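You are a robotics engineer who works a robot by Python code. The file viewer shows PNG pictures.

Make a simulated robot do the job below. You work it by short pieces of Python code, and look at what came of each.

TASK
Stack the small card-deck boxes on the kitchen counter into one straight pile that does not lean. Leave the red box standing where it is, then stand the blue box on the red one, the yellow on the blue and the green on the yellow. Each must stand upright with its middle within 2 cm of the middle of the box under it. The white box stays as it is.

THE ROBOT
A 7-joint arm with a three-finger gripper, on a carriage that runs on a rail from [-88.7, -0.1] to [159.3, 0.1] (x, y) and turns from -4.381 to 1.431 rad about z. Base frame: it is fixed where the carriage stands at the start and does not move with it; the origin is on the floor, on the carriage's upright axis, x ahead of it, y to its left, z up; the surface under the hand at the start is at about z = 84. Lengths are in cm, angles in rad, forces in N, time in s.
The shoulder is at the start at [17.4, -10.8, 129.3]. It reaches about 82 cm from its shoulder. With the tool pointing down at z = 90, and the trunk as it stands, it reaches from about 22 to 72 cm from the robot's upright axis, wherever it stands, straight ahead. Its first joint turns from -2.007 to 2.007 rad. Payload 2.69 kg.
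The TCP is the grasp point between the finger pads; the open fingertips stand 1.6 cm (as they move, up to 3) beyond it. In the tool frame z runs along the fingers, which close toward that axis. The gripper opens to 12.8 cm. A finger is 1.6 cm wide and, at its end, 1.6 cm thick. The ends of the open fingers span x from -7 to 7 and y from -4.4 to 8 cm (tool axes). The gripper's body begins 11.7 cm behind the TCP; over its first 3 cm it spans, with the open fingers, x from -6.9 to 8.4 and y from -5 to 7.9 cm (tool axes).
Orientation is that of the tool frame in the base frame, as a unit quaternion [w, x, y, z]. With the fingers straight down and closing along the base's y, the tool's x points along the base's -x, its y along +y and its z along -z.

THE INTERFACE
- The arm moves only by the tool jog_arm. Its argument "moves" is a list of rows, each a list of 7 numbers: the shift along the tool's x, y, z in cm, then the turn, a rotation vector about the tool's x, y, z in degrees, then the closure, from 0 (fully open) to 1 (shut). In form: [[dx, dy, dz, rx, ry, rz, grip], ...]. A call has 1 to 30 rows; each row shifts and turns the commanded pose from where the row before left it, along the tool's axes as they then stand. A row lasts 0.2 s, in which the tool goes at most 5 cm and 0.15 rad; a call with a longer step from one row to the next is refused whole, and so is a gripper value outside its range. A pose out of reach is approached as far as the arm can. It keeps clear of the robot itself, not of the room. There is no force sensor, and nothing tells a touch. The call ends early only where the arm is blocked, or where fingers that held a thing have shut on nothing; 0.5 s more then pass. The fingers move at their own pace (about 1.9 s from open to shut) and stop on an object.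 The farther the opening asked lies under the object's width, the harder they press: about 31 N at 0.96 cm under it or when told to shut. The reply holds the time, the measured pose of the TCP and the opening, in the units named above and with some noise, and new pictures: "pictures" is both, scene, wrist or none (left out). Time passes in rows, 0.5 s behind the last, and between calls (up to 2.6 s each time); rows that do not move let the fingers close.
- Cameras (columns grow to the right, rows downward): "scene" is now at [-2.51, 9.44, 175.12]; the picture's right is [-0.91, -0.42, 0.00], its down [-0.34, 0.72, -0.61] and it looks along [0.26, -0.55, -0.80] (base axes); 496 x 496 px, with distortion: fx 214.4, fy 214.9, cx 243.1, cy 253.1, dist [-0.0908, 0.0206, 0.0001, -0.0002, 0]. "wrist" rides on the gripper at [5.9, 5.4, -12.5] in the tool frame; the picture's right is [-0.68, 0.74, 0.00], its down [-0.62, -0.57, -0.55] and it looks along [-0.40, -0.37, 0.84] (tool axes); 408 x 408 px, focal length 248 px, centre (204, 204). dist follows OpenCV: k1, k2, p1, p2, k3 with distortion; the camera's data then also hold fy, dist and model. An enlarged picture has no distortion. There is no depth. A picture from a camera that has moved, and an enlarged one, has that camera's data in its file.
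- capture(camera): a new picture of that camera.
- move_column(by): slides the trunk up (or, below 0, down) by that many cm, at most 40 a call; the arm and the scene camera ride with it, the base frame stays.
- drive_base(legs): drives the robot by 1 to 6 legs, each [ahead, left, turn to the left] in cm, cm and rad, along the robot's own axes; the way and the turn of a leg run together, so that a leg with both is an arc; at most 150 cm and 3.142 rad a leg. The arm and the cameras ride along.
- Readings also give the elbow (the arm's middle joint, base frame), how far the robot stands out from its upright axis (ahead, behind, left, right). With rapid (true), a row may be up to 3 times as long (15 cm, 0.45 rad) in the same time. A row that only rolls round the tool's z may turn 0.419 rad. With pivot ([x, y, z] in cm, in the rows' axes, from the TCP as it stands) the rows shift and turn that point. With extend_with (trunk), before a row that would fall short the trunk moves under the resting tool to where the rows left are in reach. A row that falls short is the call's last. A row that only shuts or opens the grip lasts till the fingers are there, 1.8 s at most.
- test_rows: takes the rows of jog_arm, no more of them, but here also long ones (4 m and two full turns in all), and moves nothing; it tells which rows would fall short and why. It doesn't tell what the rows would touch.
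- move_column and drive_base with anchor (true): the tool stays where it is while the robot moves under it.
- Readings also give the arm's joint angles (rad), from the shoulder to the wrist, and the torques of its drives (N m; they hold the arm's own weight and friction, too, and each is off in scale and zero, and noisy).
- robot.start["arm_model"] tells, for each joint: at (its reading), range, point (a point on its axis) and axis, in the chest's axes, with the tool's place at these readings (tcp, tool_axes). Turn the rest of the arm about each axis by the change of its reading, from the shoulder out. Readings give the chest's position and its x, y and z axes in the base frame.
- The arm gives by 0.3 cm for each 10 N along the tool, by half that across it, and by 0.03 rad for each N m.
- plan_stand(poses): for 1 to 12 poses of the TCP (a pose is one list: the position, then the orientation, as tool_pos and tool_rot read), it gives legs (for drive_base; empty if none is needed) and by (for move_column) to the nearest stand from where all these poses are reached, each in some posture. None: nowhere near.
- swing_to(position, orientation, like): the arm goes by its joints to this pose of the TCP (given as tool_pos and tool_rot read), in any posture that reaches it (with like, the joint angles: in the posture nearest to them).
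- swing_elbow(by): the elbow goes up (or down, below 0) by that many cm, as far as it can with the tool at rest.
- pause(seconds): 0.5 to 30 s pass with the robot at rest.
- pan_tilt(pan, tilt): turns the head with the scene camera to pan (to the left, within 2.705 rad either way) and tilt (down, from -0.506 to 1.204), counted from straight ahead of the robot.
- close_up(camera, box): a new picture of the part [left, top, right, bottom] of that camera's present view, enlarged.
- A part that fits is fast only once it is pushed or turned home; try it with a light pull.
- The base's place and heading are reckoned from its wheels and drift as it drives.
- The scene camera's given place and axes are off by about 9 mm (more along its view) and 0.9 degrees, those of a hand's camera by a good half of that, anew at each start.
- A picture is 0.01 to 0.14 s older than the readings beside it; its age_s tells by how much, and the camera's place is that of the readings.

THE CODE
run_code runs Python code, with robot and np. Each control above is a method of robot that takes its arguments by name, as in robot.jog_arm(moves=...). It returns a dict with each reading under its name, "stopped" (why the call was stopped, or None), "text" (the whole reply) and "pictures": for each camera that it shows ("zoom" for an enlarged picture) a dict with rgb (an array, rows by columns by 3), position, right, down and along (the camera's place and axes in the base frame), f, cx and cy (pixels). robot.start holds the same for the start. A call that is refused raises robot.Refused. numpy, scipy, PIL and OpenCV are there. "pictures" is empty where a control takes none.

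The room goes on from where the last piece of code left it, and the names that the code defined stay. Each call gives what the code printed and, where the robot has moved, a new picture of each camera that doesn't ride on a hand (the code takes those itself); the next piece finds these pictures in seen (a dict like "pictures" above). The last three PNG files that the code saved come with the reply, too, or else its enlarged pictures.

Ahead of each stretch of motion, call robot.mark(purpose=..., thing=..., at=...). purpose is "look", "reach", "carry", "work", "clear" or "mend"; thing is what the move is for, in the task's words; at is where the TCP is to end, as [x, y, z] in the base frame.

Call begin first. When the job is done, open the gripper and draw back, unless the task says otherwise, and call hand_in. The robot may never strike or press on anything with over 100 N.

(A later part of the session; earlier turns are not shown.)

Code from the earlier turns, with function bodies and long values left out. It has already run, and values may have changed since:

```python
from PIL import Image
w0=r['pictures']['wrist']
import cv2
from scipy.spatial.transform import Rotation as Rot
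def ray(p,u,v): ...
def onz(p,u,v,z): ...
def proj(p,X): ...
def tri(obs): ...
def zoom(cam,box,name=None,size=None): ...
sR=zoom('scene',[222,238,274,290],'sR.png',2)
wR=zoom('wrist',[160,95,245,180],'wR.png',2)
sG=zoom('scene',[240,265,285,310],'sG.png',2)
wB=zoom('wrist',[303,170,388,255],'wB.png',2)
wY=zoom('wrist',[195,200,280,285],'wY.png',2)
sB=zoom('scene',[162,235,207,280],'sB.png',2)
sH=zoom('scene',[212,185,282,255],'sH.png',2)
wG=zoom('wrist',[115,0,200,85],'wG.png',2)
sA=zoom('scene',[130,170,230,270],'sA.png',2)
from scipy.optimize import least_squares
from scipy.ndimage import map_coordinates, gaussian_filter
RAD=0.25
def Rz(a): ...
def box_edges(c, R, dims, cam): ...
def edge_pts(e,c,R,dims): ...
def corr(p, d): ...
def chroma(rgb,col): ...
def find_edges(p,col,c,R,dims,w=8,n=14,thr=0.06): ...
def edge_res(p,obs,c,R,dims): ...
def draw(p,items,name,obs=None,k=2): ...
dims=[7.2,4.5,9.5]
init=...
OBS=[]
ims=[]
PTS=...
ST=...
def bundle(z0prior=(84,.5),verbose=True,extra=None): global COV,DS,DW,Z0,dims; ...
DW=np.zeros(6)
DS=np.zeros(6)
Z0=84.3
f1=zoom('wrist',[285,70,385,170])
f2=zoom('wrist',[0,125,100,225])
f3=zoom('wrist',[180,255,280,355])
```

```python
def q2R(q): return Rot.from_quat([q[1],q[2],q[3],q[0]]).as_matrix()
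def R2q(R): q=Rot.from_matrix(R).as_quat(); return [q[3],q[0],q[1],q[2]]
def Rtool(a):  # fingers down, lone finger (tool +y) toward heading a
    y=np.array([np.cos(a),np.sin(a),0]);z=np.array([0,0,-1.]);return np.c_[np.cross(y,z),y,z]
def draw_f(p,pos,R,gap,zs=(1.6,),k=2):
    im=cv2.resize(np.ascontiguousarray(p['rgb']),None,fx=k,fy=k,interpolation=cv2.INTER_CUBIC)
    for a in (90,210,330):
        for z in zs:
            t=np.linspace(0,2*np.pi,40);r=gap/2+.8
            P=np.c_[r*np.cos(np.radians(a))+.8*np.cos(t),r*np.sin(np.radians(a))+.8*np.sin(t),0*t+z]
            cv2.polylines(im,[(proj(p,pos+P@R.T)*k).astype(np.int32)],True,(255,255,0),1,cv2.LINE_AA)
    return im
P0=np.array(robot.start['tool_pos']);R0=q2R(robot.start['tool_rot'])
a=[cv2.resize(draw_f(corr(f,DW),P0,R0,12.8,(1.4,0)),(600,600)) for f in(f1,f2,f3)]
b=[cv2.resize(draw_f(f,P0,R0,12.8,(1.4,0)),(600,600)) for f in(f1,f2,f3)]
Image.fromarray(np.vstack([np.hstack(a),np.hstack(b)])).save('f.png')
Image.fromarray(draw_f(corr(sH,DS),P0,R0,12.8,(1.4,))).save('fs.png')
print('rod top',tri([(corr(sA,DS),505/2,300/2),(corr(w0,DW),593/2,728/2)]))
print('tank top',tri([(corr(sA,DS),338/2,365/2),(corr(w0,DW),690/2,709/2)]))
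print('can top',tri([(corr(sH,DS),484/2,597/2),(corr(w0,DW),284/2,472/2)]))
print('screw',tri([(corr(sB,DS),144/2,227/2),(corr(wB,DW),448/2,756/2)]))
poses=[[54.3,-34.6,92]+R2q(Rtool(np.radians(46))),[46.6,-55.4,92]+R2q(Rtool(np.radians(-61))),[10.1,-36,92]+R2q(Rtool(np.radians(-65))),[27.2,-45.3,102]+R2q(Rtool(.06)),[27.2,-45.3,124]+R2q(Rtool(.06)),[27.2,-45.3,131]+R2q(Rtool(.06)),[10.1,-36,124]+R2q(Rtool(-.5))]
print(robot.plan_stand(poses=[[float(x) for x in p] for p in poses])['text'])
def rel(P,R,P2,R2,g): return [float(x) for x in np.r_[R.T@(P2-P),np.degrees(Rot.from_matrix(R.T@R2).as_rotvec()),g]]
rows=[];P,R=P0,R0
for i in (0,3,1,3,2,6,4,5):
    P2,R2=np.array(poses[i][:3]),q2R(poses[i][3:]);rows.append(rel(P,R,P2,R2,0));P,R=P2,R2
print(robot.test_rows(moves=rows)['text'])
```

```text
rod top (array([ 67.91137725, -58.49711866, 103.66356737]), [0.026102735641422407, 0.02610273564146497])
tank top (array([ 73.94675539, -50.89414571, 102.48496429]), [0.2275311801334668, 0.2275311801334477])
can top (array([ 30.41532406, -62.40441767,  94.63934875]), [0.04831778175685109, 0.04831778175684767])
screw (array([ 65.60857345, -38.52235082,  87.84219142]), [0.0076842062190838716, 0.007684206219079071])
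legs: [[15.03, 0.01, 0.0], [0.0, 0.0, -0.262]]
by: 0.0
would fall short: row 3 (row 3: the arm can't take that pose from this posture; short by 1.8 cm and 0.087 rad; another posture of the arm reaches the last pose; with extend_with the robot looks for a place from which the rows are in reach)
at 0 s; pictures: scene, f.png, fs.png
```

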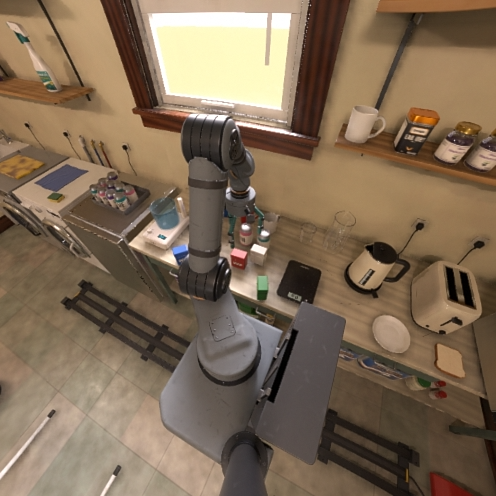

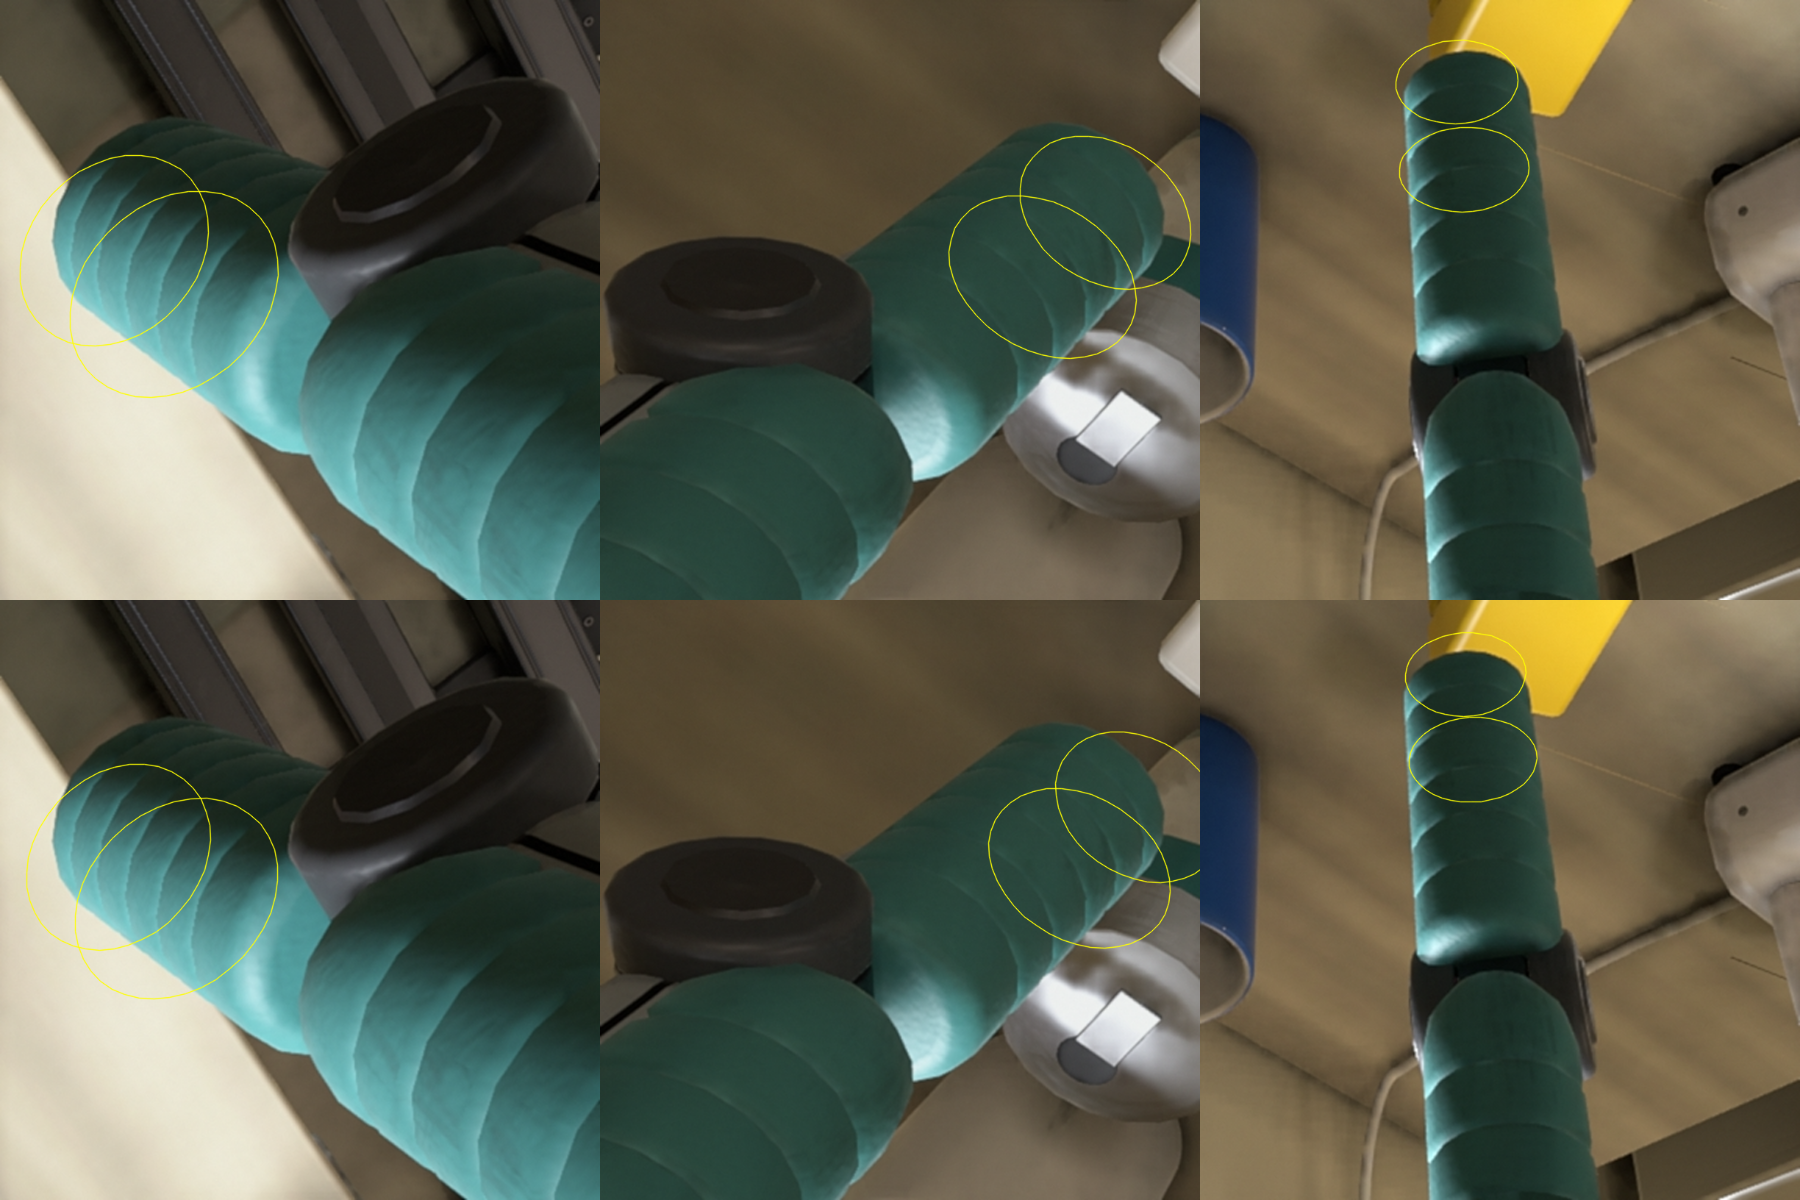

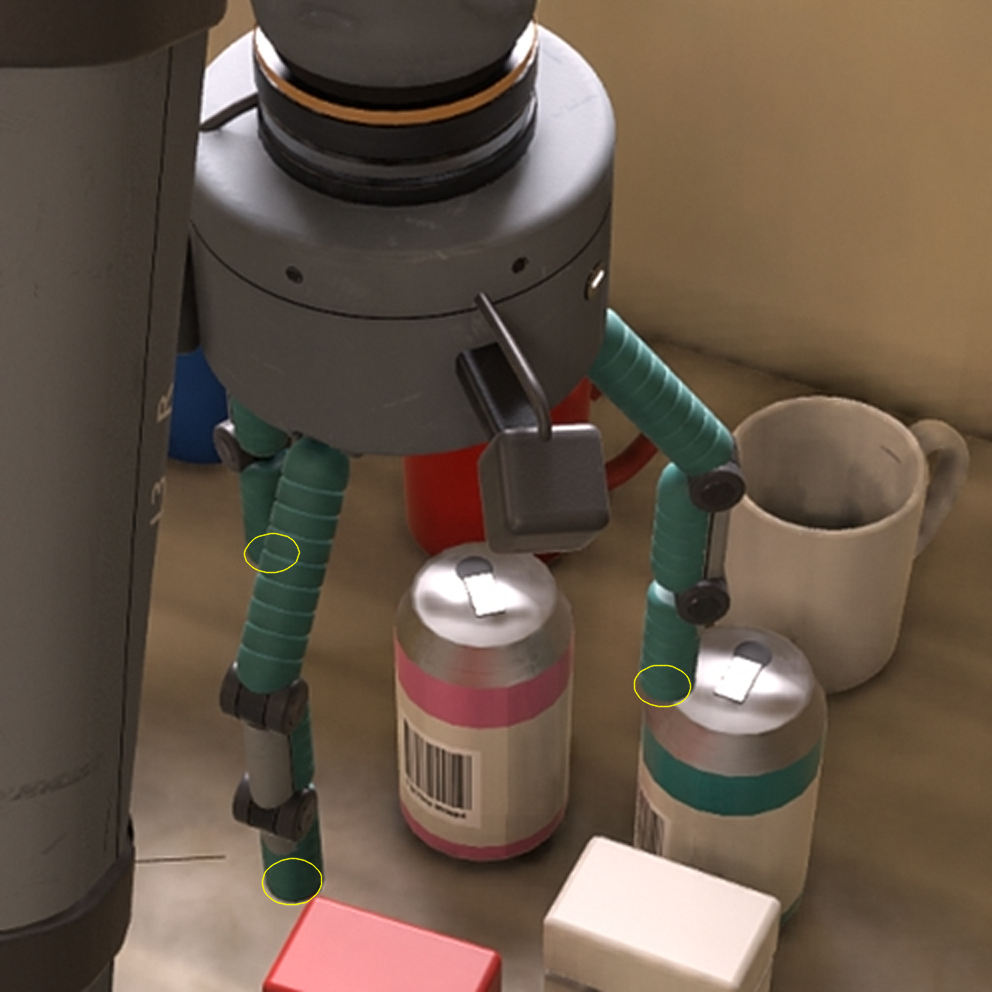

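```python
seq=[(54.3,-34.6,100,46),(54.3,-34.6,91.5,46),(54.3,-34.6,98,46),(38,-41,106,20),(27.2,-45.3,105,3.6),(27.2,-45.3,101,3.6),(27.2,-45.3,111,3.6),(40,-52,110,-40),(46.6,-55.4,100,-61),(46.6,-55.4,91.5,-61),(46.6,-55.4,108,-61),(38,-50,116,-30),(27.2,-45.3,115,3.6),(27.2,-45.3,111,3.6),(27.2,-45.3,121,3.6),(12,-37,119,-50),(10.1,-36,100,-65),(10.1,-36,91.5,-65),(10.1,-36,118,-45),(16,-39,126,-20),(27.2,-45.3,125,3.6),(27.2,-45.3,121,3.6),(27.2,-45.3,132,3.6)]
for dx in (8,12,15,18,22):
    rows=[];P,R=P0,R0
    for x,y,z,a in seq:
        P2,R2=np.array([x-dx,y,z]),Rtool(np.radians(a));rows.append(rel(P,R,P2,R2,0.2));P,R=P2,R2
    print(dx,robot.test_rows(moves=rows)['text'])
```

```text
8 every row is in reach
12 every row is in reach
15 every row is in reach
18 every row is in reach
22 every row is in reach
at 0 s; pictures: scene
```

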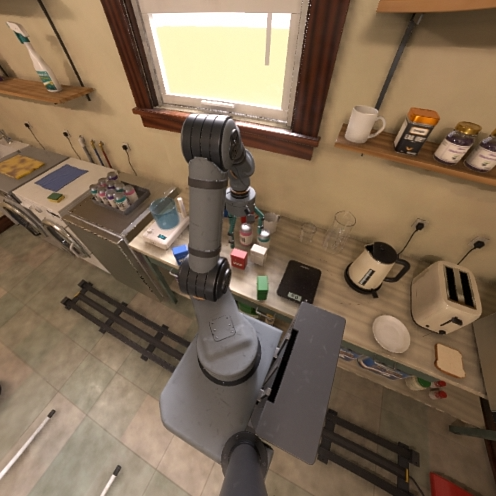

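```python
robot.mark(purpose='reach',thing='blue box',at=[38.1,-41.6,114.4])
r=robot.drive_base(legs=[[15,0,0]]);print(r['text']);last=r
w1=robot.capture(camera='wrist')['pictures']['wrist']
s1=r['pictures']['scene']
def bstate(n): return np.array([ST[n][0],ST[n][1],Z0+dims[2]*(ST[n][3]+.5)]),Rz(ST[n][2]),dims
draw(corr(w1,DW),[bstate(n) for n in 'RBY'],'w1.png')
z1=zoom('scene',[190,200,330,340]);draw(corr(z1,DS),[bstate(n) for n in 'RBYG'],'z1.png')
```

```text
time_s: 2.0
tool_pos: [37.97, -41.72, 114.36]
tool_rot: [0.0, 0.001, 1.0, 0.001]
finger_gap: 12.81
joint angles: [0.756, 0.634, 0.346, 2.056, -0.227, 0.862, -1.616]
joint torques: [0.76, 0.67, -10.68, -3.03, 0.05, 0.15, -0.02]
elbow: [34.83, -23.67, 157.4]
trunk travel left (down, up): [-93.0, 6.0]
robot x, y, heading: [15.23, -0.01, 0.002]
stands out: [165.4, 124.7, 22.9, 46.8]
chest position: [14.91, -0.03, 131.19]
chest axes: [[1.0, 0.0, 0.0007], [0.0, 1.0, 0.0], [-0.0007, 0.0, 1.0]]
head pan, tilt: [-1.133, 0.92]
at 2 s; pictures: scene, w1.png, z1.png
```

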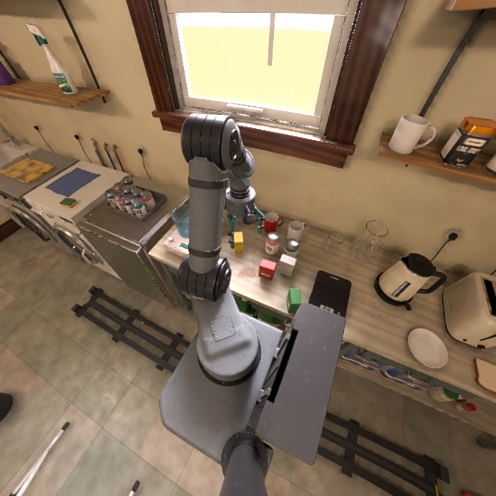

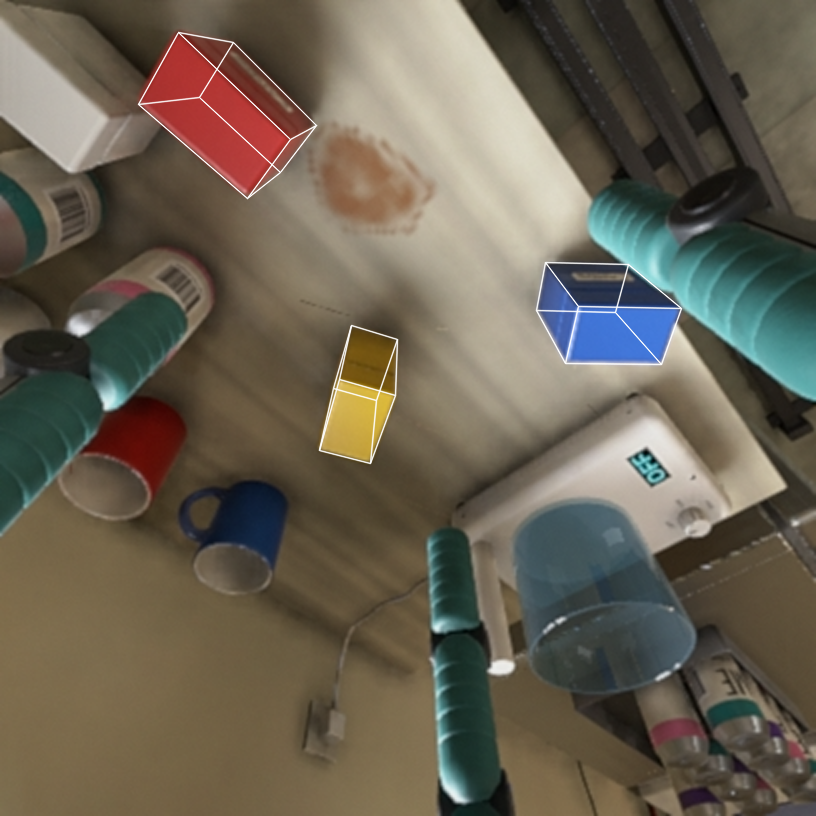

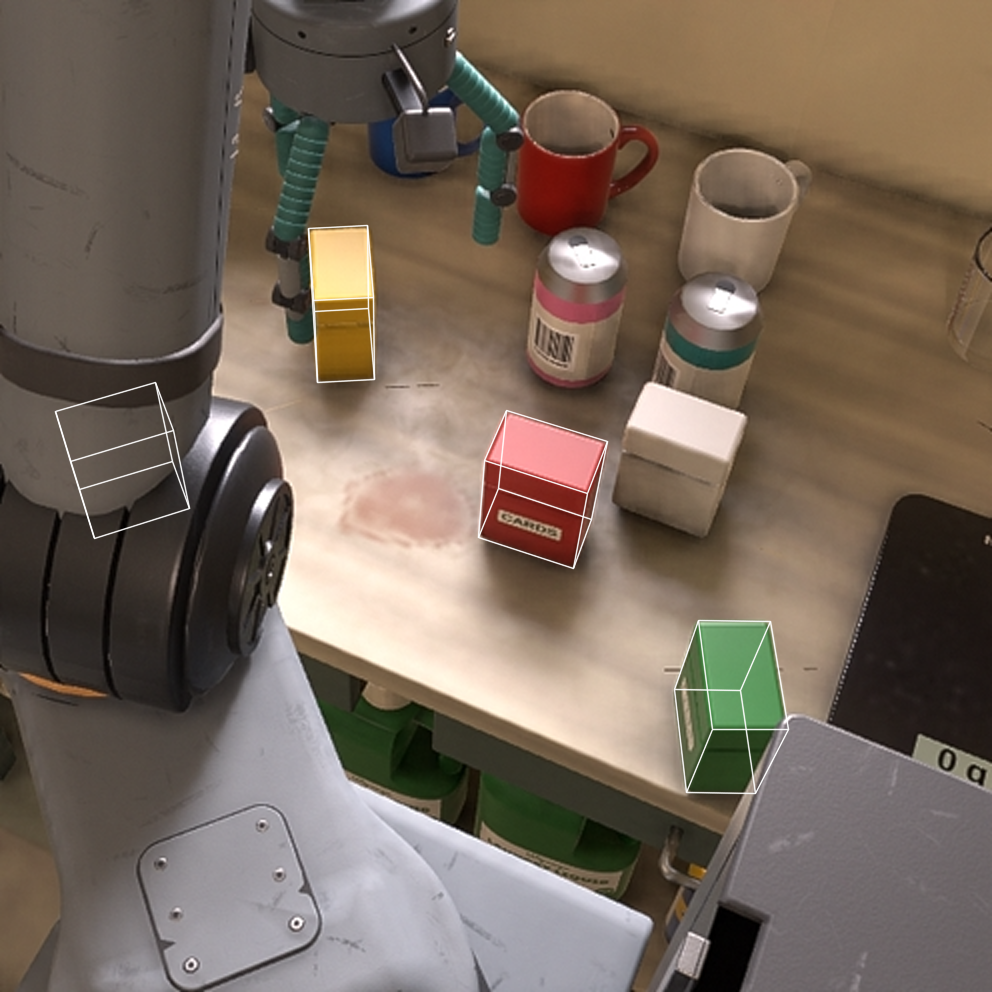

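```python
from scipy.interpolate import CubicSpline, PchipInterpolator
def full(cam): return robot.capture(camera=cam)['pictures'][cam]
def zoom_on(cam,X,margin=10,minsize=None,pf=None):
    pf=pf or full(cam);p=corr(pf,DW if cam=='wrist' else DS);N=pf['rgb'].shape[0]
    U=proj(p,X)
    if cam=='scene':
        n=(U-[p['cx'],p['cy']])/p['f'];r2=(n**2).sum(1,keepdims=True);U=n*(1-.0908*r2+.0206*r2**2)*p['f']+[p['cx'],p['cy']]
    lo,hi=np.clip(U.min(0),0,N),np.clip(U.max(0),0,N);s=int(min(N,max((hi-lo).max()+2*margin,minsize or (60 if cam=='scene' else 70))))
    a=np.clip(((lo+hi)/2-s/2).astype(int),0,N-s)
    return zoom(cam,[int(a[0]),int(a[1]),int(a[0]+s),int(a[1]+s)])
CC=np.array([[i,j,l] for i in(-1,1) for j in(-1,1) for l in(-1,1)])
def corners(c,R,d): return c+(CC*np.array(d)/2)@R.T
def sheet(ims,name,n=3,s=600):
    ims=[cv2.resize(i,(s,s),interpolation=cv2.INTER_AREA) for i in ims];n=min(n,len(ims))
    while len(ims)%n: ims.append(ims[0]*0)
    Image.fromarray(np.vstack([np.hstack(ims[i:i+n]) for i in range(0,len(ims),n)])).save(name)
def observe(lst,name='obs.png',add=True):
    ims=[]
    for cam,n in lst:
        c,R,d=bstate(n);p=zoom_on(cam,corners(c,R,d));pc=corr(p,DW if cam=='wrist' else DS)
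        v0=np.r_[c,ST[n][2]];v=v0.copy()
        for w in (20,8,5):
            ob=find_edges(pc,n[0],v[:3],Rz(v[3]),d,w=w)
            s=least_squares(lambda v:np.r_[edge_res(pc,ob,v[:3],Rz(v[3]),d),(v-v0)*.02],v,loss='soft_l1',f_scale=.02);v=s.x
        print(cam,n,v[:3].round(2),np.degrees(v[3]).round(1),'d',(v-v0)[:3].round(2),len(ob),np.median(abs(s.fun)).round(3))
        if add: OBS.append((cam[0],p,n,ob))
        ims.append(draw(pc,[(v[:3],Rz(v[3]),d)],None,ob))
    sheet(ims,name)
observe([('wrist','R'),('wrist','B'),('wrist','Y'),('scene','R'),('scene','Y'),('scene','G')])
bundle()
def yaw_of(R): return np.arctan2(R[1,1],R[0,1])
CP=np.array(last['tool_pos']);CR=q2R(last['tool_rot']);CG=0.
def plan(wps,vmax=4.0,acc=1.0,wmax=.11,vend=0.):
    # wps: (x,y,z,yaw,grip); smooth path with eased speed
    W=np.array([np.r_[CP,yaw_of(CR),CG]]+[list(w) for w in wps],float)
    t=np.r_[0,np.cumsum(np.maximum(np.linalg.norm(np.diff(W[:,:3],axis=0),axis=1),1e-3))]
    Q=PchipInterpolator(t,W)(np.linspace(0,t[-1],600))
    ds=np.maximum(np.linalg.norm(np.diff(Q[:,:3],axis=0),axis=1),abs(np.diff(Q[:,3]))*vmax/wmax)+1e-9;s=np.r_[0,np.cumsum(ds)];sm=(s[1:]+s[:-1])/2
    v=np.minimum(vmax,np.minimum(np.sqrt(2*acc*sm),np.sqrt(vend**2+2*acc*(s[-1]-sm))));T=np.r_[0,np.cumsum(ds/v)];n=int(np.ceil(T[-1]))
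    return np.array([np.interp(np.linspace(0,T[-1],n+1)[1:],T,Q[:,k]) for k in range(5)]).T
def run(path,tilt=None,test=False,show=True):
    global CP,CR,CG,last
    rows=[];P,R=CP,CR
    E0=Rot.from_matrix(Rtool(yaw_of(CR)).T@CR).as_rotvec();E1=np.zeros(3) if tilt is None else np.array(tilt)
    for i,q in enumerate(path):
        k=min(1,(i+1)/max(1,len(path)*.6))
        P2,R2=np.array(q[:3]),Rtool(q[3])@Rot.from_rotvec(E0*(1-k)+E1*k).as_matrix();rows.append(rel(P,R,P2,R2,float(np.clip(q[4],0,1))));P,R=P2,R2
    t=robot.test_rows(moves=rows)['text']
    if test or 'every row' not in t: print('TEST',len(rows),t);return None
    last=robot.jog_arm(moves=rows);CP,CR,CG=P,R,path[-1][4]
    Rm=q2R(last['tool_rot'])
    if show: print('rows',len(rows),'stopped',last['stopped'],'pos',last['tool_pos'],'err',(np.array(last['tool_pos'])-CP).round(2),'rot err',np.degrees(Rot.from_matrix(Rm@CR.T).as_rotvec()).round(2),'gap',last['finger_gap'],'\n  q',last['joint angles'],'tq',last['joint torques'],'chest',last['chest position'])
    return last
def grasp_of(n,a):
    off=dims[0]/2-((dims[1]/2+.8)/.866-.8)
    return np.array(ST[n][:2])+off*np.array([np.cos(a),np.sin(a)])
a=ST['B'][2];g=grasp_of('B',a);top=Z0+dims[2]
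robot.mark(purpose='reach',thing='blue box',at=[float(g[0]),float(g[1]),float(top-1.5)])
path=plan([(g[0]-1.5,g[1]-.7,top+11,a+.05,.18),(g[0],g[1],top+5.5,a,.2)]);print(path.round(2))
run(path)
observe([('wrist','B')])
draw(corr(full('wrist'),DW),[bstate(n) for n in 'BY'],'w.png');
```

```text
wrist R [ 26.24 -45.18  89.92] 3.6 d [-0.05  0.16  0.48] 83 0.009
wrist B [ 53.56 -35.2   89.63] 45.9 d [-0.16  0.05  0.19] 84 0.005
wrist Y [ 46.03 -54.51  89.62] -61.4 d [-0.12  0.1   0.18] 84 0.013
scene R [ 26.59 -46.04  88.33] 5.4 d [ 0.31 -0.7  -1.11] 84 0.055
scene Y [ 46.12 -54.68  89.39] -61.5 d [-0.04 -0.08 -0.05] 84 0.023
scene G [  9.91 -35.17  89.58] 103.9 d [0.13 0.09 0.14] 58 0.095
cost 88.2 DW [ 0.13 -0.27  0.34] [-0.6   0.09  0.16] DS [ 0.3  -0.51 -0.67] [-0.08 -0.62  0.07]
dims [7.09 4.4  9.75] [0.01 0.01 0.03] z0 84.71 0.24
R [ 26.25 -45.27] 3.5 sd [0.27 0.27]
B [ 53.58 -35.19] 46.0 sd [0.27 0.28]
Y [ 46.09 -54.51] -60.8 sd [0.27 0.28]
G [  9.81 -35.23] 114.3 sd [0.27 0.27]
[[ 3.8310e+01 -4.1570e+01  1.1432e+02  1.5500e+00  0.0000e+00]
 [ 3.9170e+01 -4.1200e+01  1.1421e+02  1.5100e+00  1.0000e-02]
 [ 4.0560e+01 -4.0590e+01  1.1395e+02  1.4400e+00  3.0000e-02]
 [ 4.2480e+01 -3.9760e+01  1.1344e+02  1.3400e+00  5.0000e-02]
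 [ 4.4630e+01 -3.8820e+01  1.1263e+02  1.2300e+00  8.0000e-02]
 [ 4.6820e+01 -3.7860e+01  1.1149e+02  1.1200e+00  1.1000e-01]
 [ 4.9050e+01 -3.6880e+01  1.0989e+02  1.0100e+00  1.3000e-01]
 [ 5.1420e+01 -3.5830e+01  1.0744e+02  9.0000e-01  1.6000e-01]
 [ 5.3130e+01 -3.5050e+01  1.0448e+02  8.4000e-01  1.9000e-01]
 [ 5.3830e+01 -3.4720e+01  1.0207e+02  8.1000e-01  1.9000e-01]
 [ 5.4110e+01 -3.4590e+01  1.0054e+02  8.0000e-01  2.0000e-01]
 [ 5.4190e+01 -3.4550e+01  9.9960e+01  8.0000e-01  2.0000e-01]]
rows 12 stopped None pos [54.27, -34.35, 100.0] err [0.08 0.2  0.04] rot err [-0.02  0.26  0.03] gap 10.18 
  q [0.307, 0.709, 0.819, 1.963, -0.115, 0.419, -0.347] tq [0.66, 1.14, -14.0, -1.24, 0.05, 0.08, -0.05] chest [14.99, -0.0, 131.27]
wrist B [ 54.01 -35.23  89.56] 46.1 d [ 0.43 -0.05 -0.03] 61 0.005
at 5 s; pictures: scene, obs.png, w.png
```

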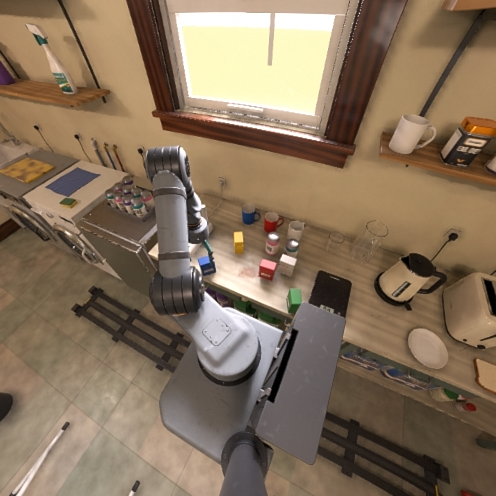

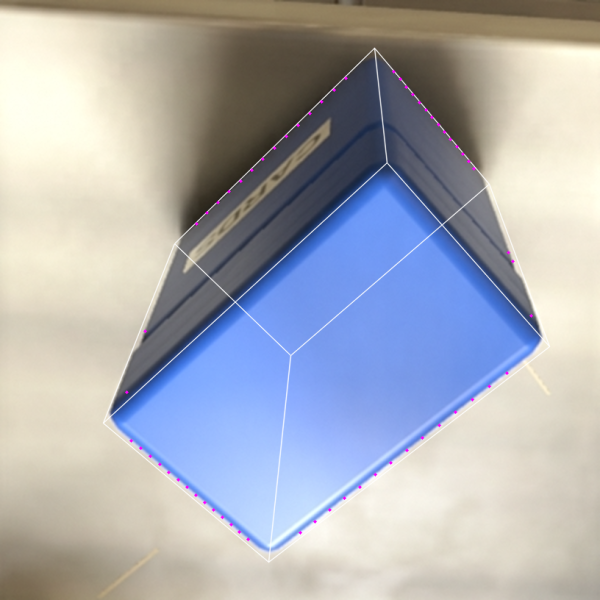

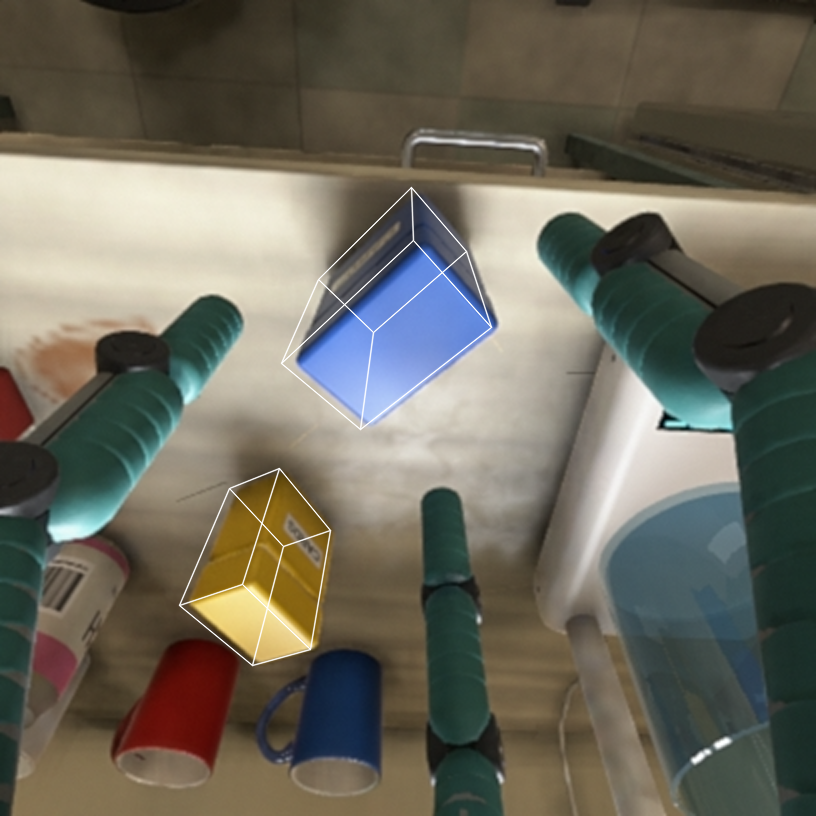

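```python
OBS=[o for i,o in enumerate(OBS) if i not in (9,11)]
def observe(lst,name='obs.png',add=True):
    ims=[]
    for cam,n in lst:
        c,R,d=bstate(n);p=zoom_on(cam,corners(c,R,d));pc=corr(p,DW if cam=='wrist' else DS)
        v0=np.r_[c,ST[n][2]];v=v0.copy()
        for w in ((20,8,5) if cam=='wrist' else (6,4,3)):
            ob=find_edges(pc,n[0],v[:3],Rz(v[3]),d,w=w)
            s=least_squares(lambda v:np.r_[edge_res(pc,ob,v[:3],Rz(v[3]),d),(v-v0)*.02],v,loss='soft_l1',f_scale=.02)
            s=least_squares(lambda v:np.r_[edge_res(pc,ob,v[:3],Rz(v[3]),d),(v-v0)*.02],s.x,loss='cauchy',f_scale=.03);v=s.x
        ob=[o for o,e in zip(ob,s.fun) if abs(e)<.1]
        print(cam,n,v[:3].round(2),np.degrees(v[3]).round(1),'d',(v-v0)[:3].round(2),len(ob),np.median(abs(s.fun)).round(3))
        if add: OBS.append((cam[0],p,n,ob))
        ims.append(draw(pc,[(v[:3],Rz(v[3]),d)],None,ob))
    sheet(ims,name)
observe([('wrist','Y'),('scene','B'),('scene','R'),('scene','G')])
for i in range(3):
    p=full('wrist');print(p['position'],p['along'])
bundle()
p=full('wrist')
Image.fromarray(draw_f(corr(p,DW),np.array(last['tool_pos']),q2R(last['tool_rot']),last['finger_gap'],(2.3,0))).save('f.png')
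```

```text
wrist Y [ 46.47 -54.67  89.45] -61.3 d [ 0.39 -0.16 -0.14] 83 0.003
scene B [ 53.63 -35.2   89.65] 46.8 d [ 0.05 -0.01  0.06] 68 0.019
scene R [ 26.3  -45.23  89.66] 3.7 d [0.05 0.05 0.07] 66 0.012
scene G [  9.83 -35.22  89.6 ] 115.1 d [0.02 0.01 0.01] 54 0.014
[ 53.83 -26.43 112.28] [ 0.0329 -0.5479 -0.8359]
[ 53.83 -26.43 112.28] [ 0.0329 -0.5479 -0.8359]
[ 53.83 -26.43 112.28] [ 0.0329 -0.5479 -0.8359]
cost 81.1 DW [-0.09  0.08  0.57] [-0.67  0.05  0.17] DS [ 0.46 -0.62 -0.35] [ 0.09 -0.68  0.05]
dims [7.1  4.4  9.72] [0.01 0.01 0.02] z0 84.72 0.24
R [ 26.43 -45.77] 3.5 sd [0.04 0.03]
B [ 53.79 -35.7 ] 46.1 sd [0.03 0.03]
Y [ 46.29 -55.04] -60.9 sd [0.03 0.03]
G [  9.99 -35.71] 114.9 sd [0.05 0.05]
at 5 s; pictures: obs.png, f.png
```

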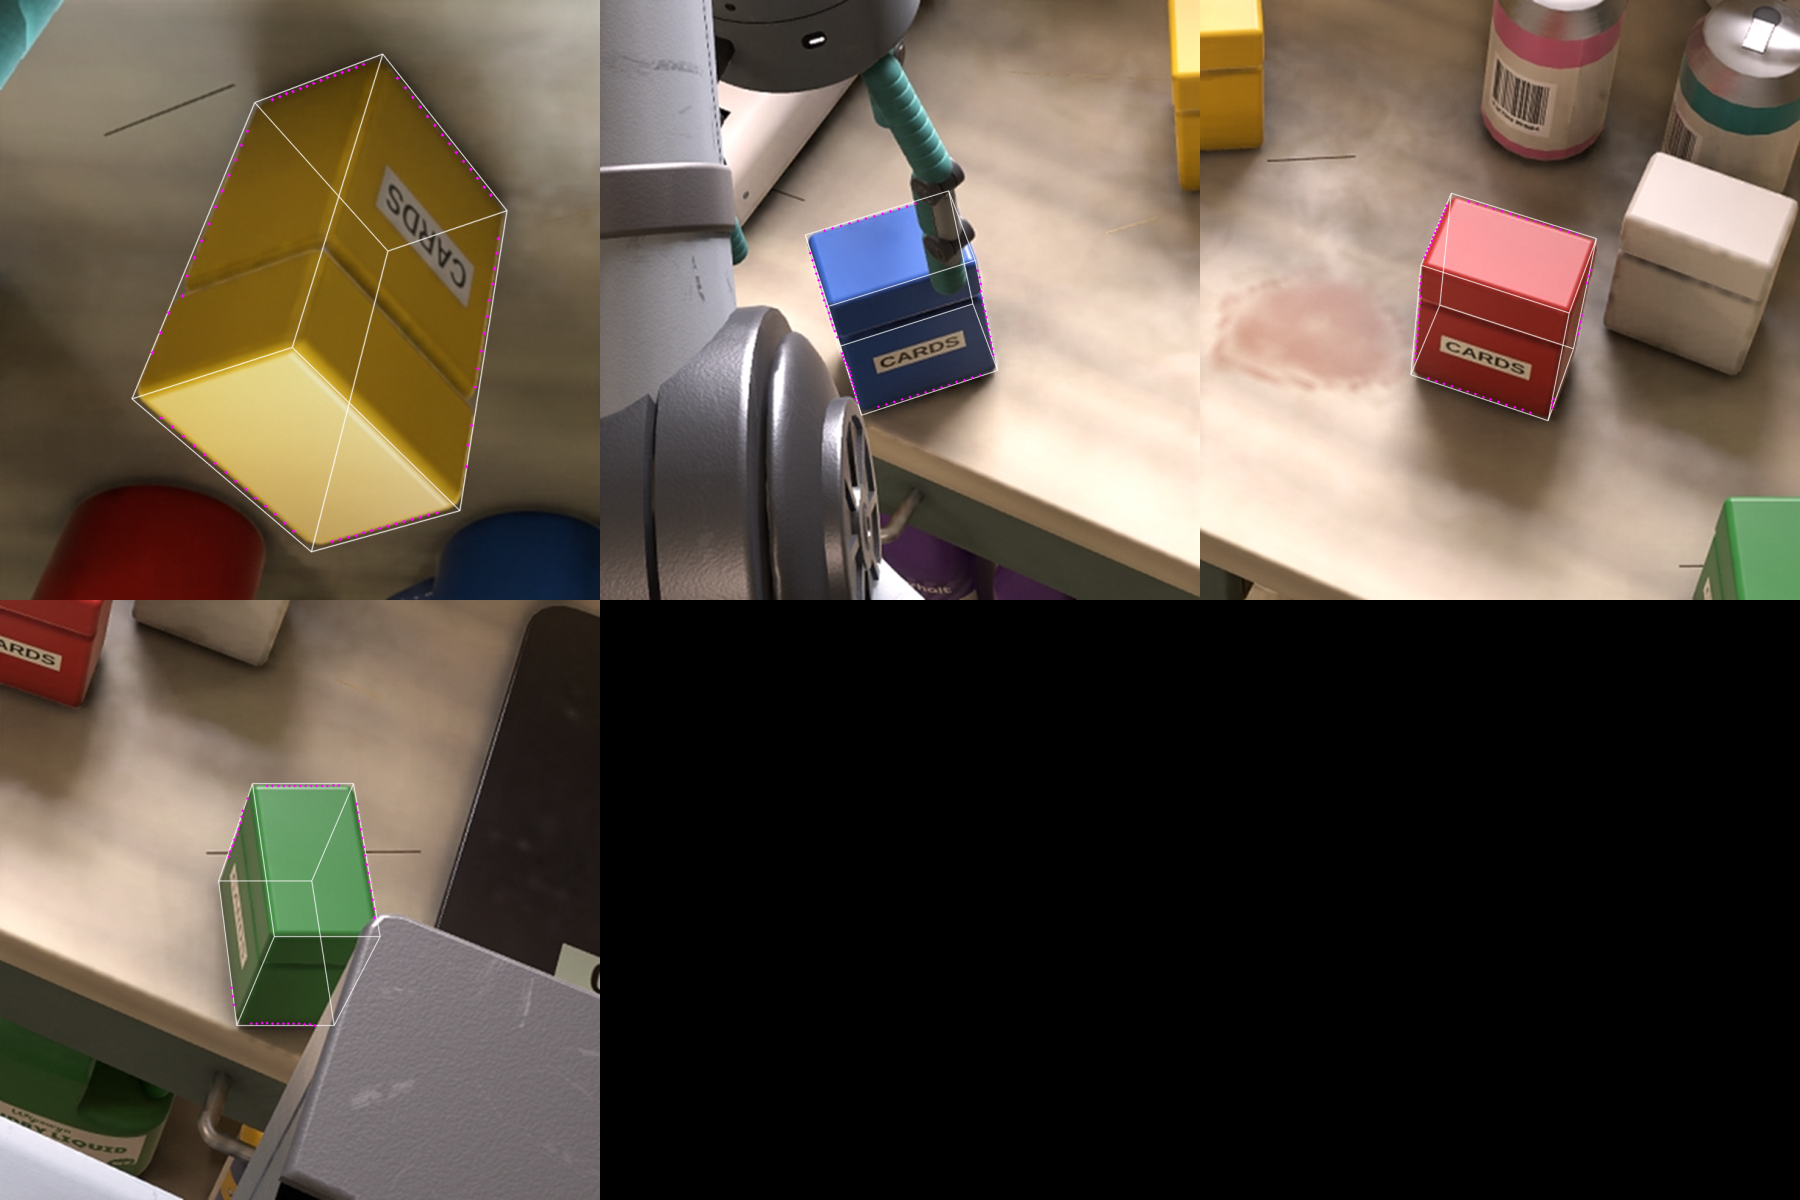

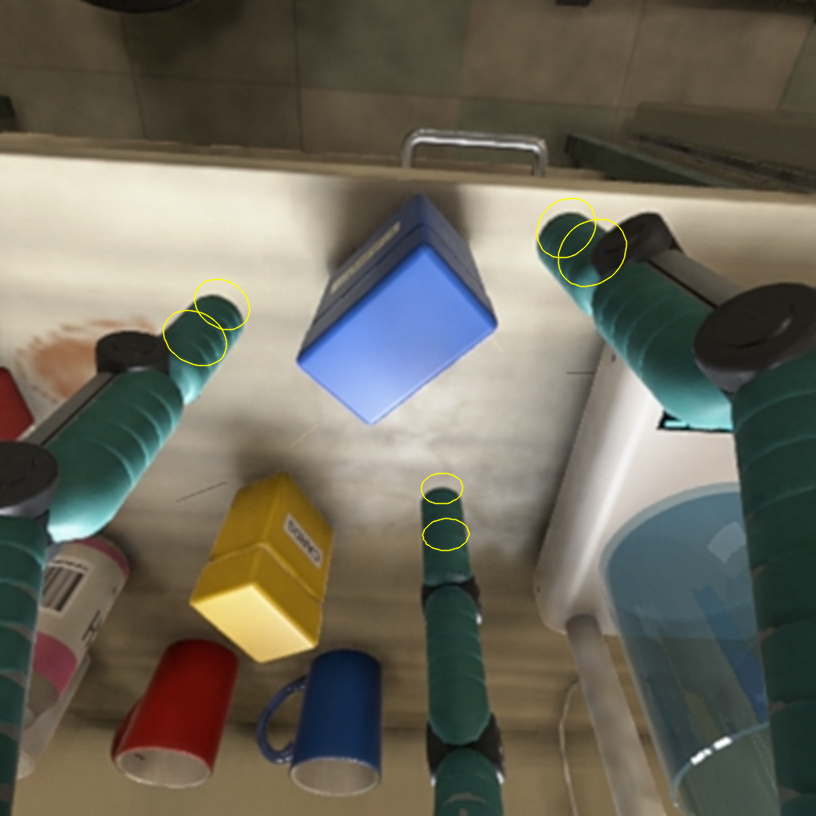

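```python
def fing_axis(a,rho,k):
    u=np.array([np.cos(np.radians(a)),np.sin(np.radians(a)),0]);return u*rho,u*(rho+k)+[0,0,1]
def find_fing(p,pos,R,a,rho,k,zs,w=25):
    ch=gaussian_filter(chroma(p['rgb'],'G'),1.);out=[];A,B=fing_axis(a,rho,k);A=pos+R@A;B=pos+R@B
    for z in zs:
        X=A+(B-A)*z;d=X-p['position'];m=np.cross(B-A,d);m/=np.linalg.norm(m)
        for sg in(-1,1):
            x,x2,x0=proj(p,[X+sg*.8*m,X+sg*.8*m+(B-A)*.1,X]);t=x2-x;t/=np.linalg.norm(t);nn=np.array([-t[1],t[0]])
            if nn@(x-x0)<0:nn=-nn
            ss=np.arange(-w,w,.25);P=x+ss[:,None]*nn;v=map_coordinates(ch,[P[:,1]-.5,P[:,0]-.5],order=1,mode='nearest');g=v[:-16]-v[16:];i=np.argmax(g)
            if g[i]<.05: continue
            i+=8;im=gaussian_filter(p['rgb'].astype(float),(.7,.7,0))
            V=np.array([map_coordinates(im[...,j],[P[:,1]-.5,P[:,0]-.5],order=1) for j in range(3)]).T
            lo,hi=max(i-16,0),min(i+16,len(ss)-1);dv=V[hi]-V[lo];fr=np.clip((V[lo:hi+1]-V[lo])@dv/(dv@dv),0,1)
            out.append((sg,x+(ss[lo]+np.trapezoid(1-fr,ss[lo:hi+1]))*nn))
    return out
def fing_res(p,pos,R,a,rho,k,rf,ob):
    A,B=fing_axis(a,rho,k);A=pos+R@A;B=pos+R@B;r=[]
    for sg,x in ob:
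        o,d=ray(p,*x);m=np.cross(B-A,d);m/=np.linalg.norm(m);r.append(sg*(m@(o-A))-rf)
    return np.array(r)
P1=np.array(last['tool_pos']);R1=q2R(last['tool_rot'])
print('cam in tool',R0.T@(w0['position']-P0),R1.T@(p['position']-P1),R0.T@w0['along'],R1.T@p['along'])
g1=zoom('wrist',[255,90,335,170]);g2=zoom('wrist',[60,130,140,210]);g3=zoom('wrist',[180,230,260,310])
FO=[];ims=[]
for j,(pos,R,gap,fs,zs) in enumerate([(P0,R0,12.81,(f1,f2,f3),np.linspace(-.8,.9,10)),(P1,R1,10.18,(g1,g2,g3),np.linspace(-.2,1.5,10))]):
    for f,a in zip(fs,(90,330,210)):
        ob=find_fing(corr(f,DW),pos,R,a,gap/2+.8,0,zs);FO.append((j,f,pos,R,a,ob));ims.append(draw(f,[],None,ob))
sheet(ims,'f.png')
def ff(v):
    dw=np.r_[v[:3],DW[3:]]
    return np.concatenate([fing_res(corr(f,dw),pos,R,a,v[3+2*j],v[4+2*j],v[7],ob) for j,f,pos,R,a,ob in FO]+[(v[:3]-DW[:3])*.01])
s=least_squares(ff,np.r_[DW[:3],7.2,0,5.9,0,.8],loss='soft_l1',f_scale=.02);print(s.x.round(3),np.median(abs(s.fun)))
BT=R0.T@np.c_[w0['right'],w0['down'],w0['along']]
print('tool-frame shift: fingers',BT@s.x[:3],'bundle',BT@DW[:3])
```

```text
cam in tool [  6.02085276   5.43275829 -12.38914724] [  5.84925571   5.35609235 -12.28075251] [-0.40484206 -0.37146292  0.83555794] [-0.40637907 -0.36886849  0.83594122]
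[ 0.022 15.401 -5.158 -3.257 -0.052 -2.468 -0.031 -0.204] 0.00790948861493962
tool-frame shift: fingers [ -7.43882205  -6.73478586 -12.77206894] bundle [-0.22015678 -0.32537864  0.42830869]
at 5 s; pictures: f.png
```

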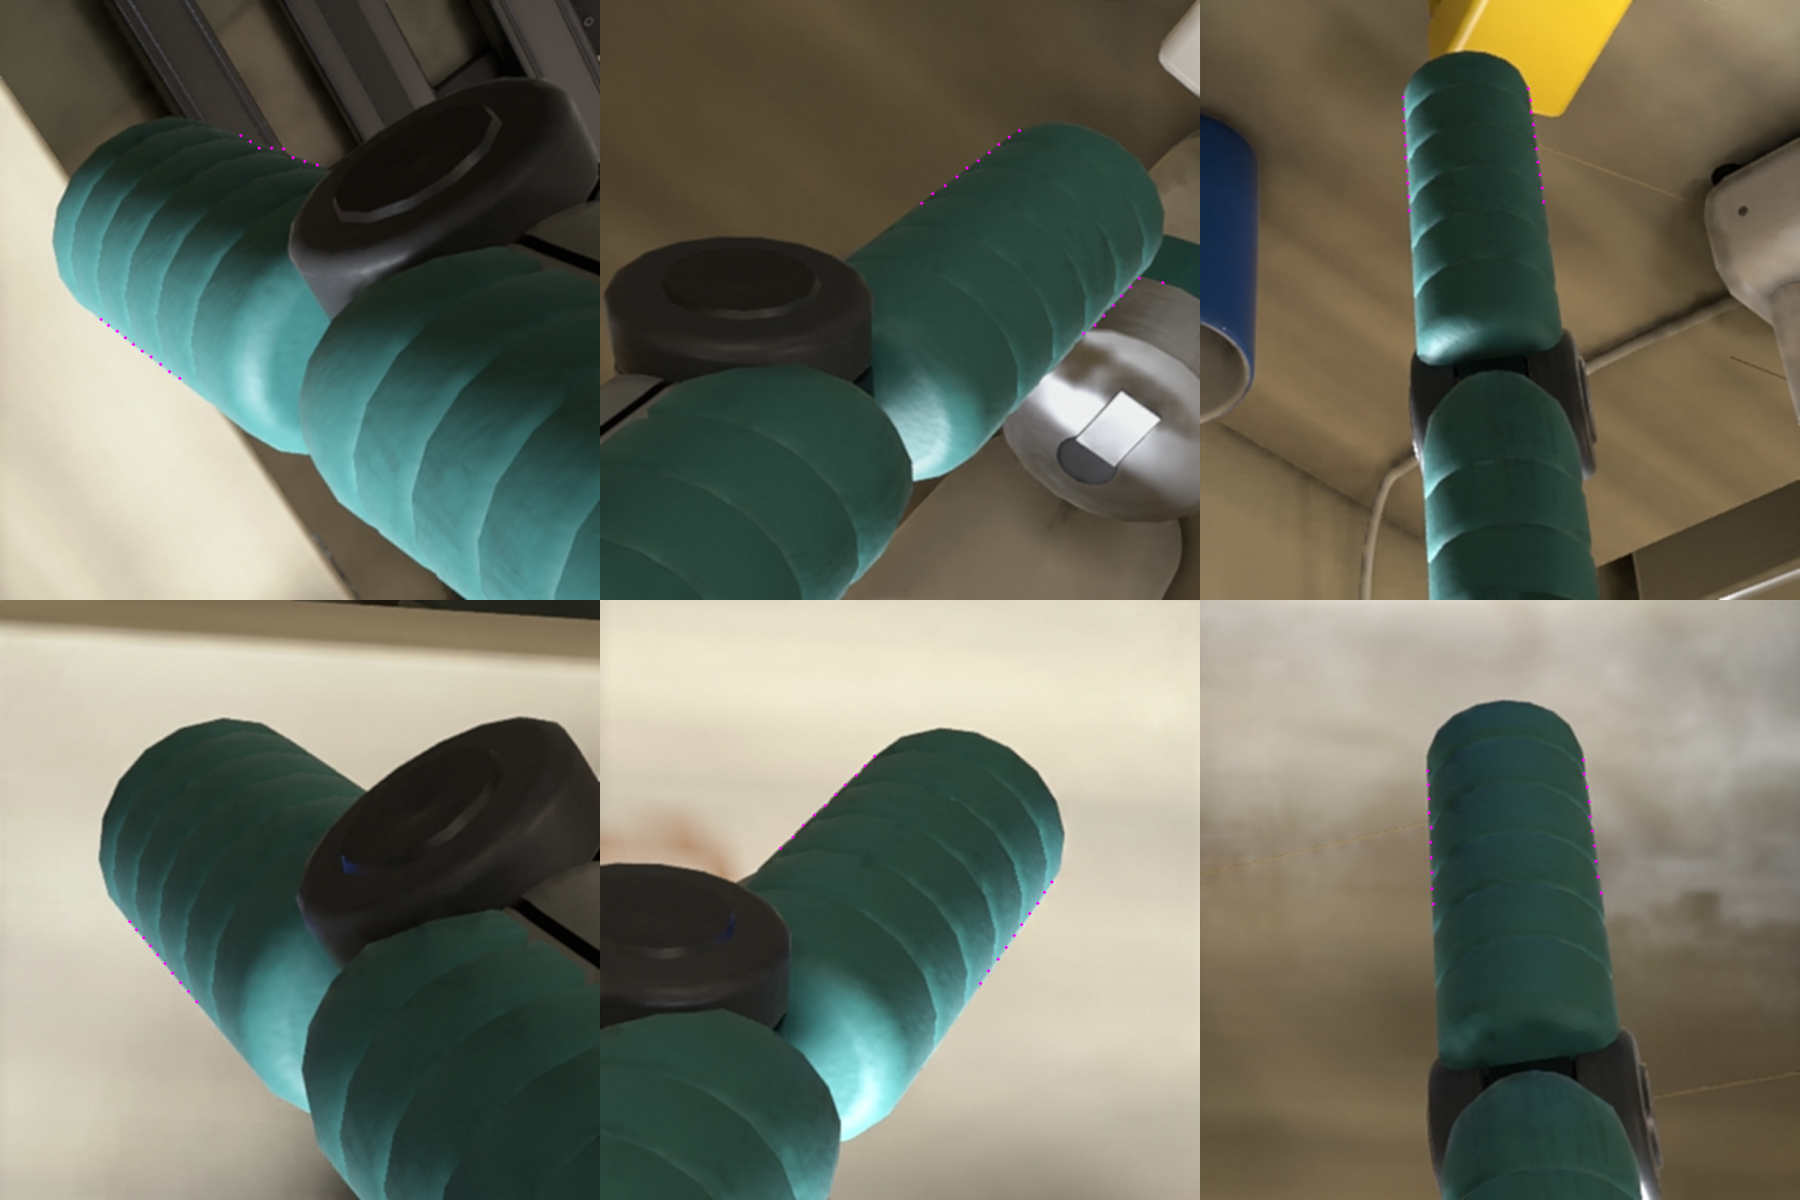

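```python
CT=np.array([5.9,5.4,-12.45]);BT=(BT+R1.T@np.c_[g1['right'],g1['down'],g1['along']])/2
U,_,Vt=np.linalg.svd(BT);BT=U@Vt
def intool(p):
    q=dict(p);q['position']=CT.copy();q['right'],q['down'],q['along']=BT.T;return q
def ff(v):
    dw=np.r_[BT.T@np.r_[v[:2],.3],DW[3:]]
    return np.concatenate([fing_res(corr(intool(f),dw),np.zeros(3),np.eye(3),a,v[2+2*j],v[3+2*j],v[6],ob) for j,f,pos,R,a,ob in FO]+[np.repeat([v[2]-7.2,v[4]-5.9],20)])
s=least_squares(ff,np.r_[0,0,7.2,0,5.9,0,.8],loss='soft_l1',f_scale=.02);print(s.x.round(3),np.median(abs(s.fun)))
dwf=np.r_[BT.T@np.r_[s.x[:2],.4],DW[3:]]
o=[o for o in OBS if o[0]=='w' and o[2]=='B'][-1]
def fit6(p,ob,c,R,d):
    s=least_squares(lambda v:np.r_[edge_res(p,ob,c+v[:3],Rot.from_rotvec(v[3:]).as_matrix()@R,d),v*.01],np.zeros(6),loss='soft_l1',f_scale=.01)
    return c+s.x[:3],Rot.from_rotvec(s.x[3:]).as_matrix()@R,np.median(abs(s.fun))
RB=np.array([[0,1,0],[1,0,0],[0,0,-1.]]) # box axes in tool frame
for d_ in (DW,dwf):
    c,R,e=fit6(corr(intool(o[1]),d_),o[3],np.array([0,-.9,10.4]),RB,dims);print('blue in tool',c.round(2),np.degrees(Rot.from_matrix(R@RB.T).as_rotvec()).round(2),e)
print(CP,P1,P1+R1@c,CP+CR@c)
```

```text
[-0.158 -0.164  7.199 -0.043  5.901 -0.023  0.79 ] 0.0040444197132114
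blue in tool [-0.59 -1.3  10.36] [-0.55  0.1  -0.11] 0.004050308953049725
blue in tool [-0.53 -1.14 10.33] [-0.55  0.1  -0.11] 0.004050019917551523
[ 54.19238412 -34.54978601  99.96463234] [ 54.27 -34.35 100.  ] [ 53.8156619  -35.5398109   89.67289807] [ 53.78338365 -35.73564775  89.63518135]
at 5 s; pictures: none, as the robot has not moved
```

```python
DWF=dwf.copy()
OFF=np.array([0,-.886,2.86])
T=CP+CR@(c-OFF);a=yaw_of(CR)
robot.mark(purpose='reach',thing='blue box',at=[float(x) for x in T])
path=plan([(T[0],T[1],T[2]+4,a,.27),(T[0],T[1],T[2],a,.42)],acc=.8)
path=np.vstack([path]+[np.r_[T,a,g_] for g_ in(.5,.55,.59,.63,.65,.65)])
run(path)
def held(n,c0=None,R0_=None,name='held.png'):
    c=OFF.copy() if c0 is None else c0;R=RB if R0_ is None else R0_
    pf=intool(full('wrist'));p=zoom_on('wrist',corners(c,R,dims),pf=pf,margin=16);pc=corr(intool(p),DWF)
    for w in (14,6,4):
        ob=find_edges(pc,n[0],c,R,dims,w=w,n=20)
        s=least_squares(lambda v:np.r_[edge_res(pc,ob,c+v[:3],Rot.from_rotvec(v[3:]).as_matrix()@R,dims),v*[.02,.02,.02,.3,.3,.3]],np.zeros(6),loss='soft_l1',f_scale=.02)
        s=least_squares(lambda v:np.r_[edge_res(pc,ob,c+v[:3],Rot.from_rotvec(v[3:]).as_matrix()@R,dims),v*[.02,.02,.02,.3,.3,.3]],s.x,loss='cauchy',f_scale=.015)
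        c,R=c+s.x[:3],Rot.from_rotvec(s.x[3:]).as_matrix()@R
    ob=[o for o,e in zip(ob,s.fun) if abs(e)<.04]
    print(n,'in tool',c.round(2),'rot',np.degrees(Rot.from_matrix(R@RB.T).as_rotvec()).round(2),len(ob),np.median(abs(s.fun)).round(3))
    draw(pc,[(c,R,dims)],name,ob);return c,R
hc,hR=held('B')
Image.fromarray(full('wrist')['rgb']).resize((816,816),Image.LANCZOS).save('w.png')
p=zoom_on('scene',corners(*bstate('B')),margin=20);draw(corr(p,DS),[bstate('B')],'s.png');
```

```text
rows 13 stopped None pos [54.53, -34.95, 92.41] err [ 0.13  0.15 -0.09] rot err [-0.02  0.26  0.03] gap 5.38 
  q [0.312, 0.705, 1.059, 1.854, -0.089, 0.267, -0.298] tq [0.65, 0.53, -14.7, -1.02, -0.02, 0.13, -0.05] chest [15.01, 0.01, 131.27]
B in tool [ 0.06 -0.82  2.78] rot [ 0.29 -0.49 -0.57] 74 0.003
at 9 s; pictures: scene, held.png, w.png, s.png
```

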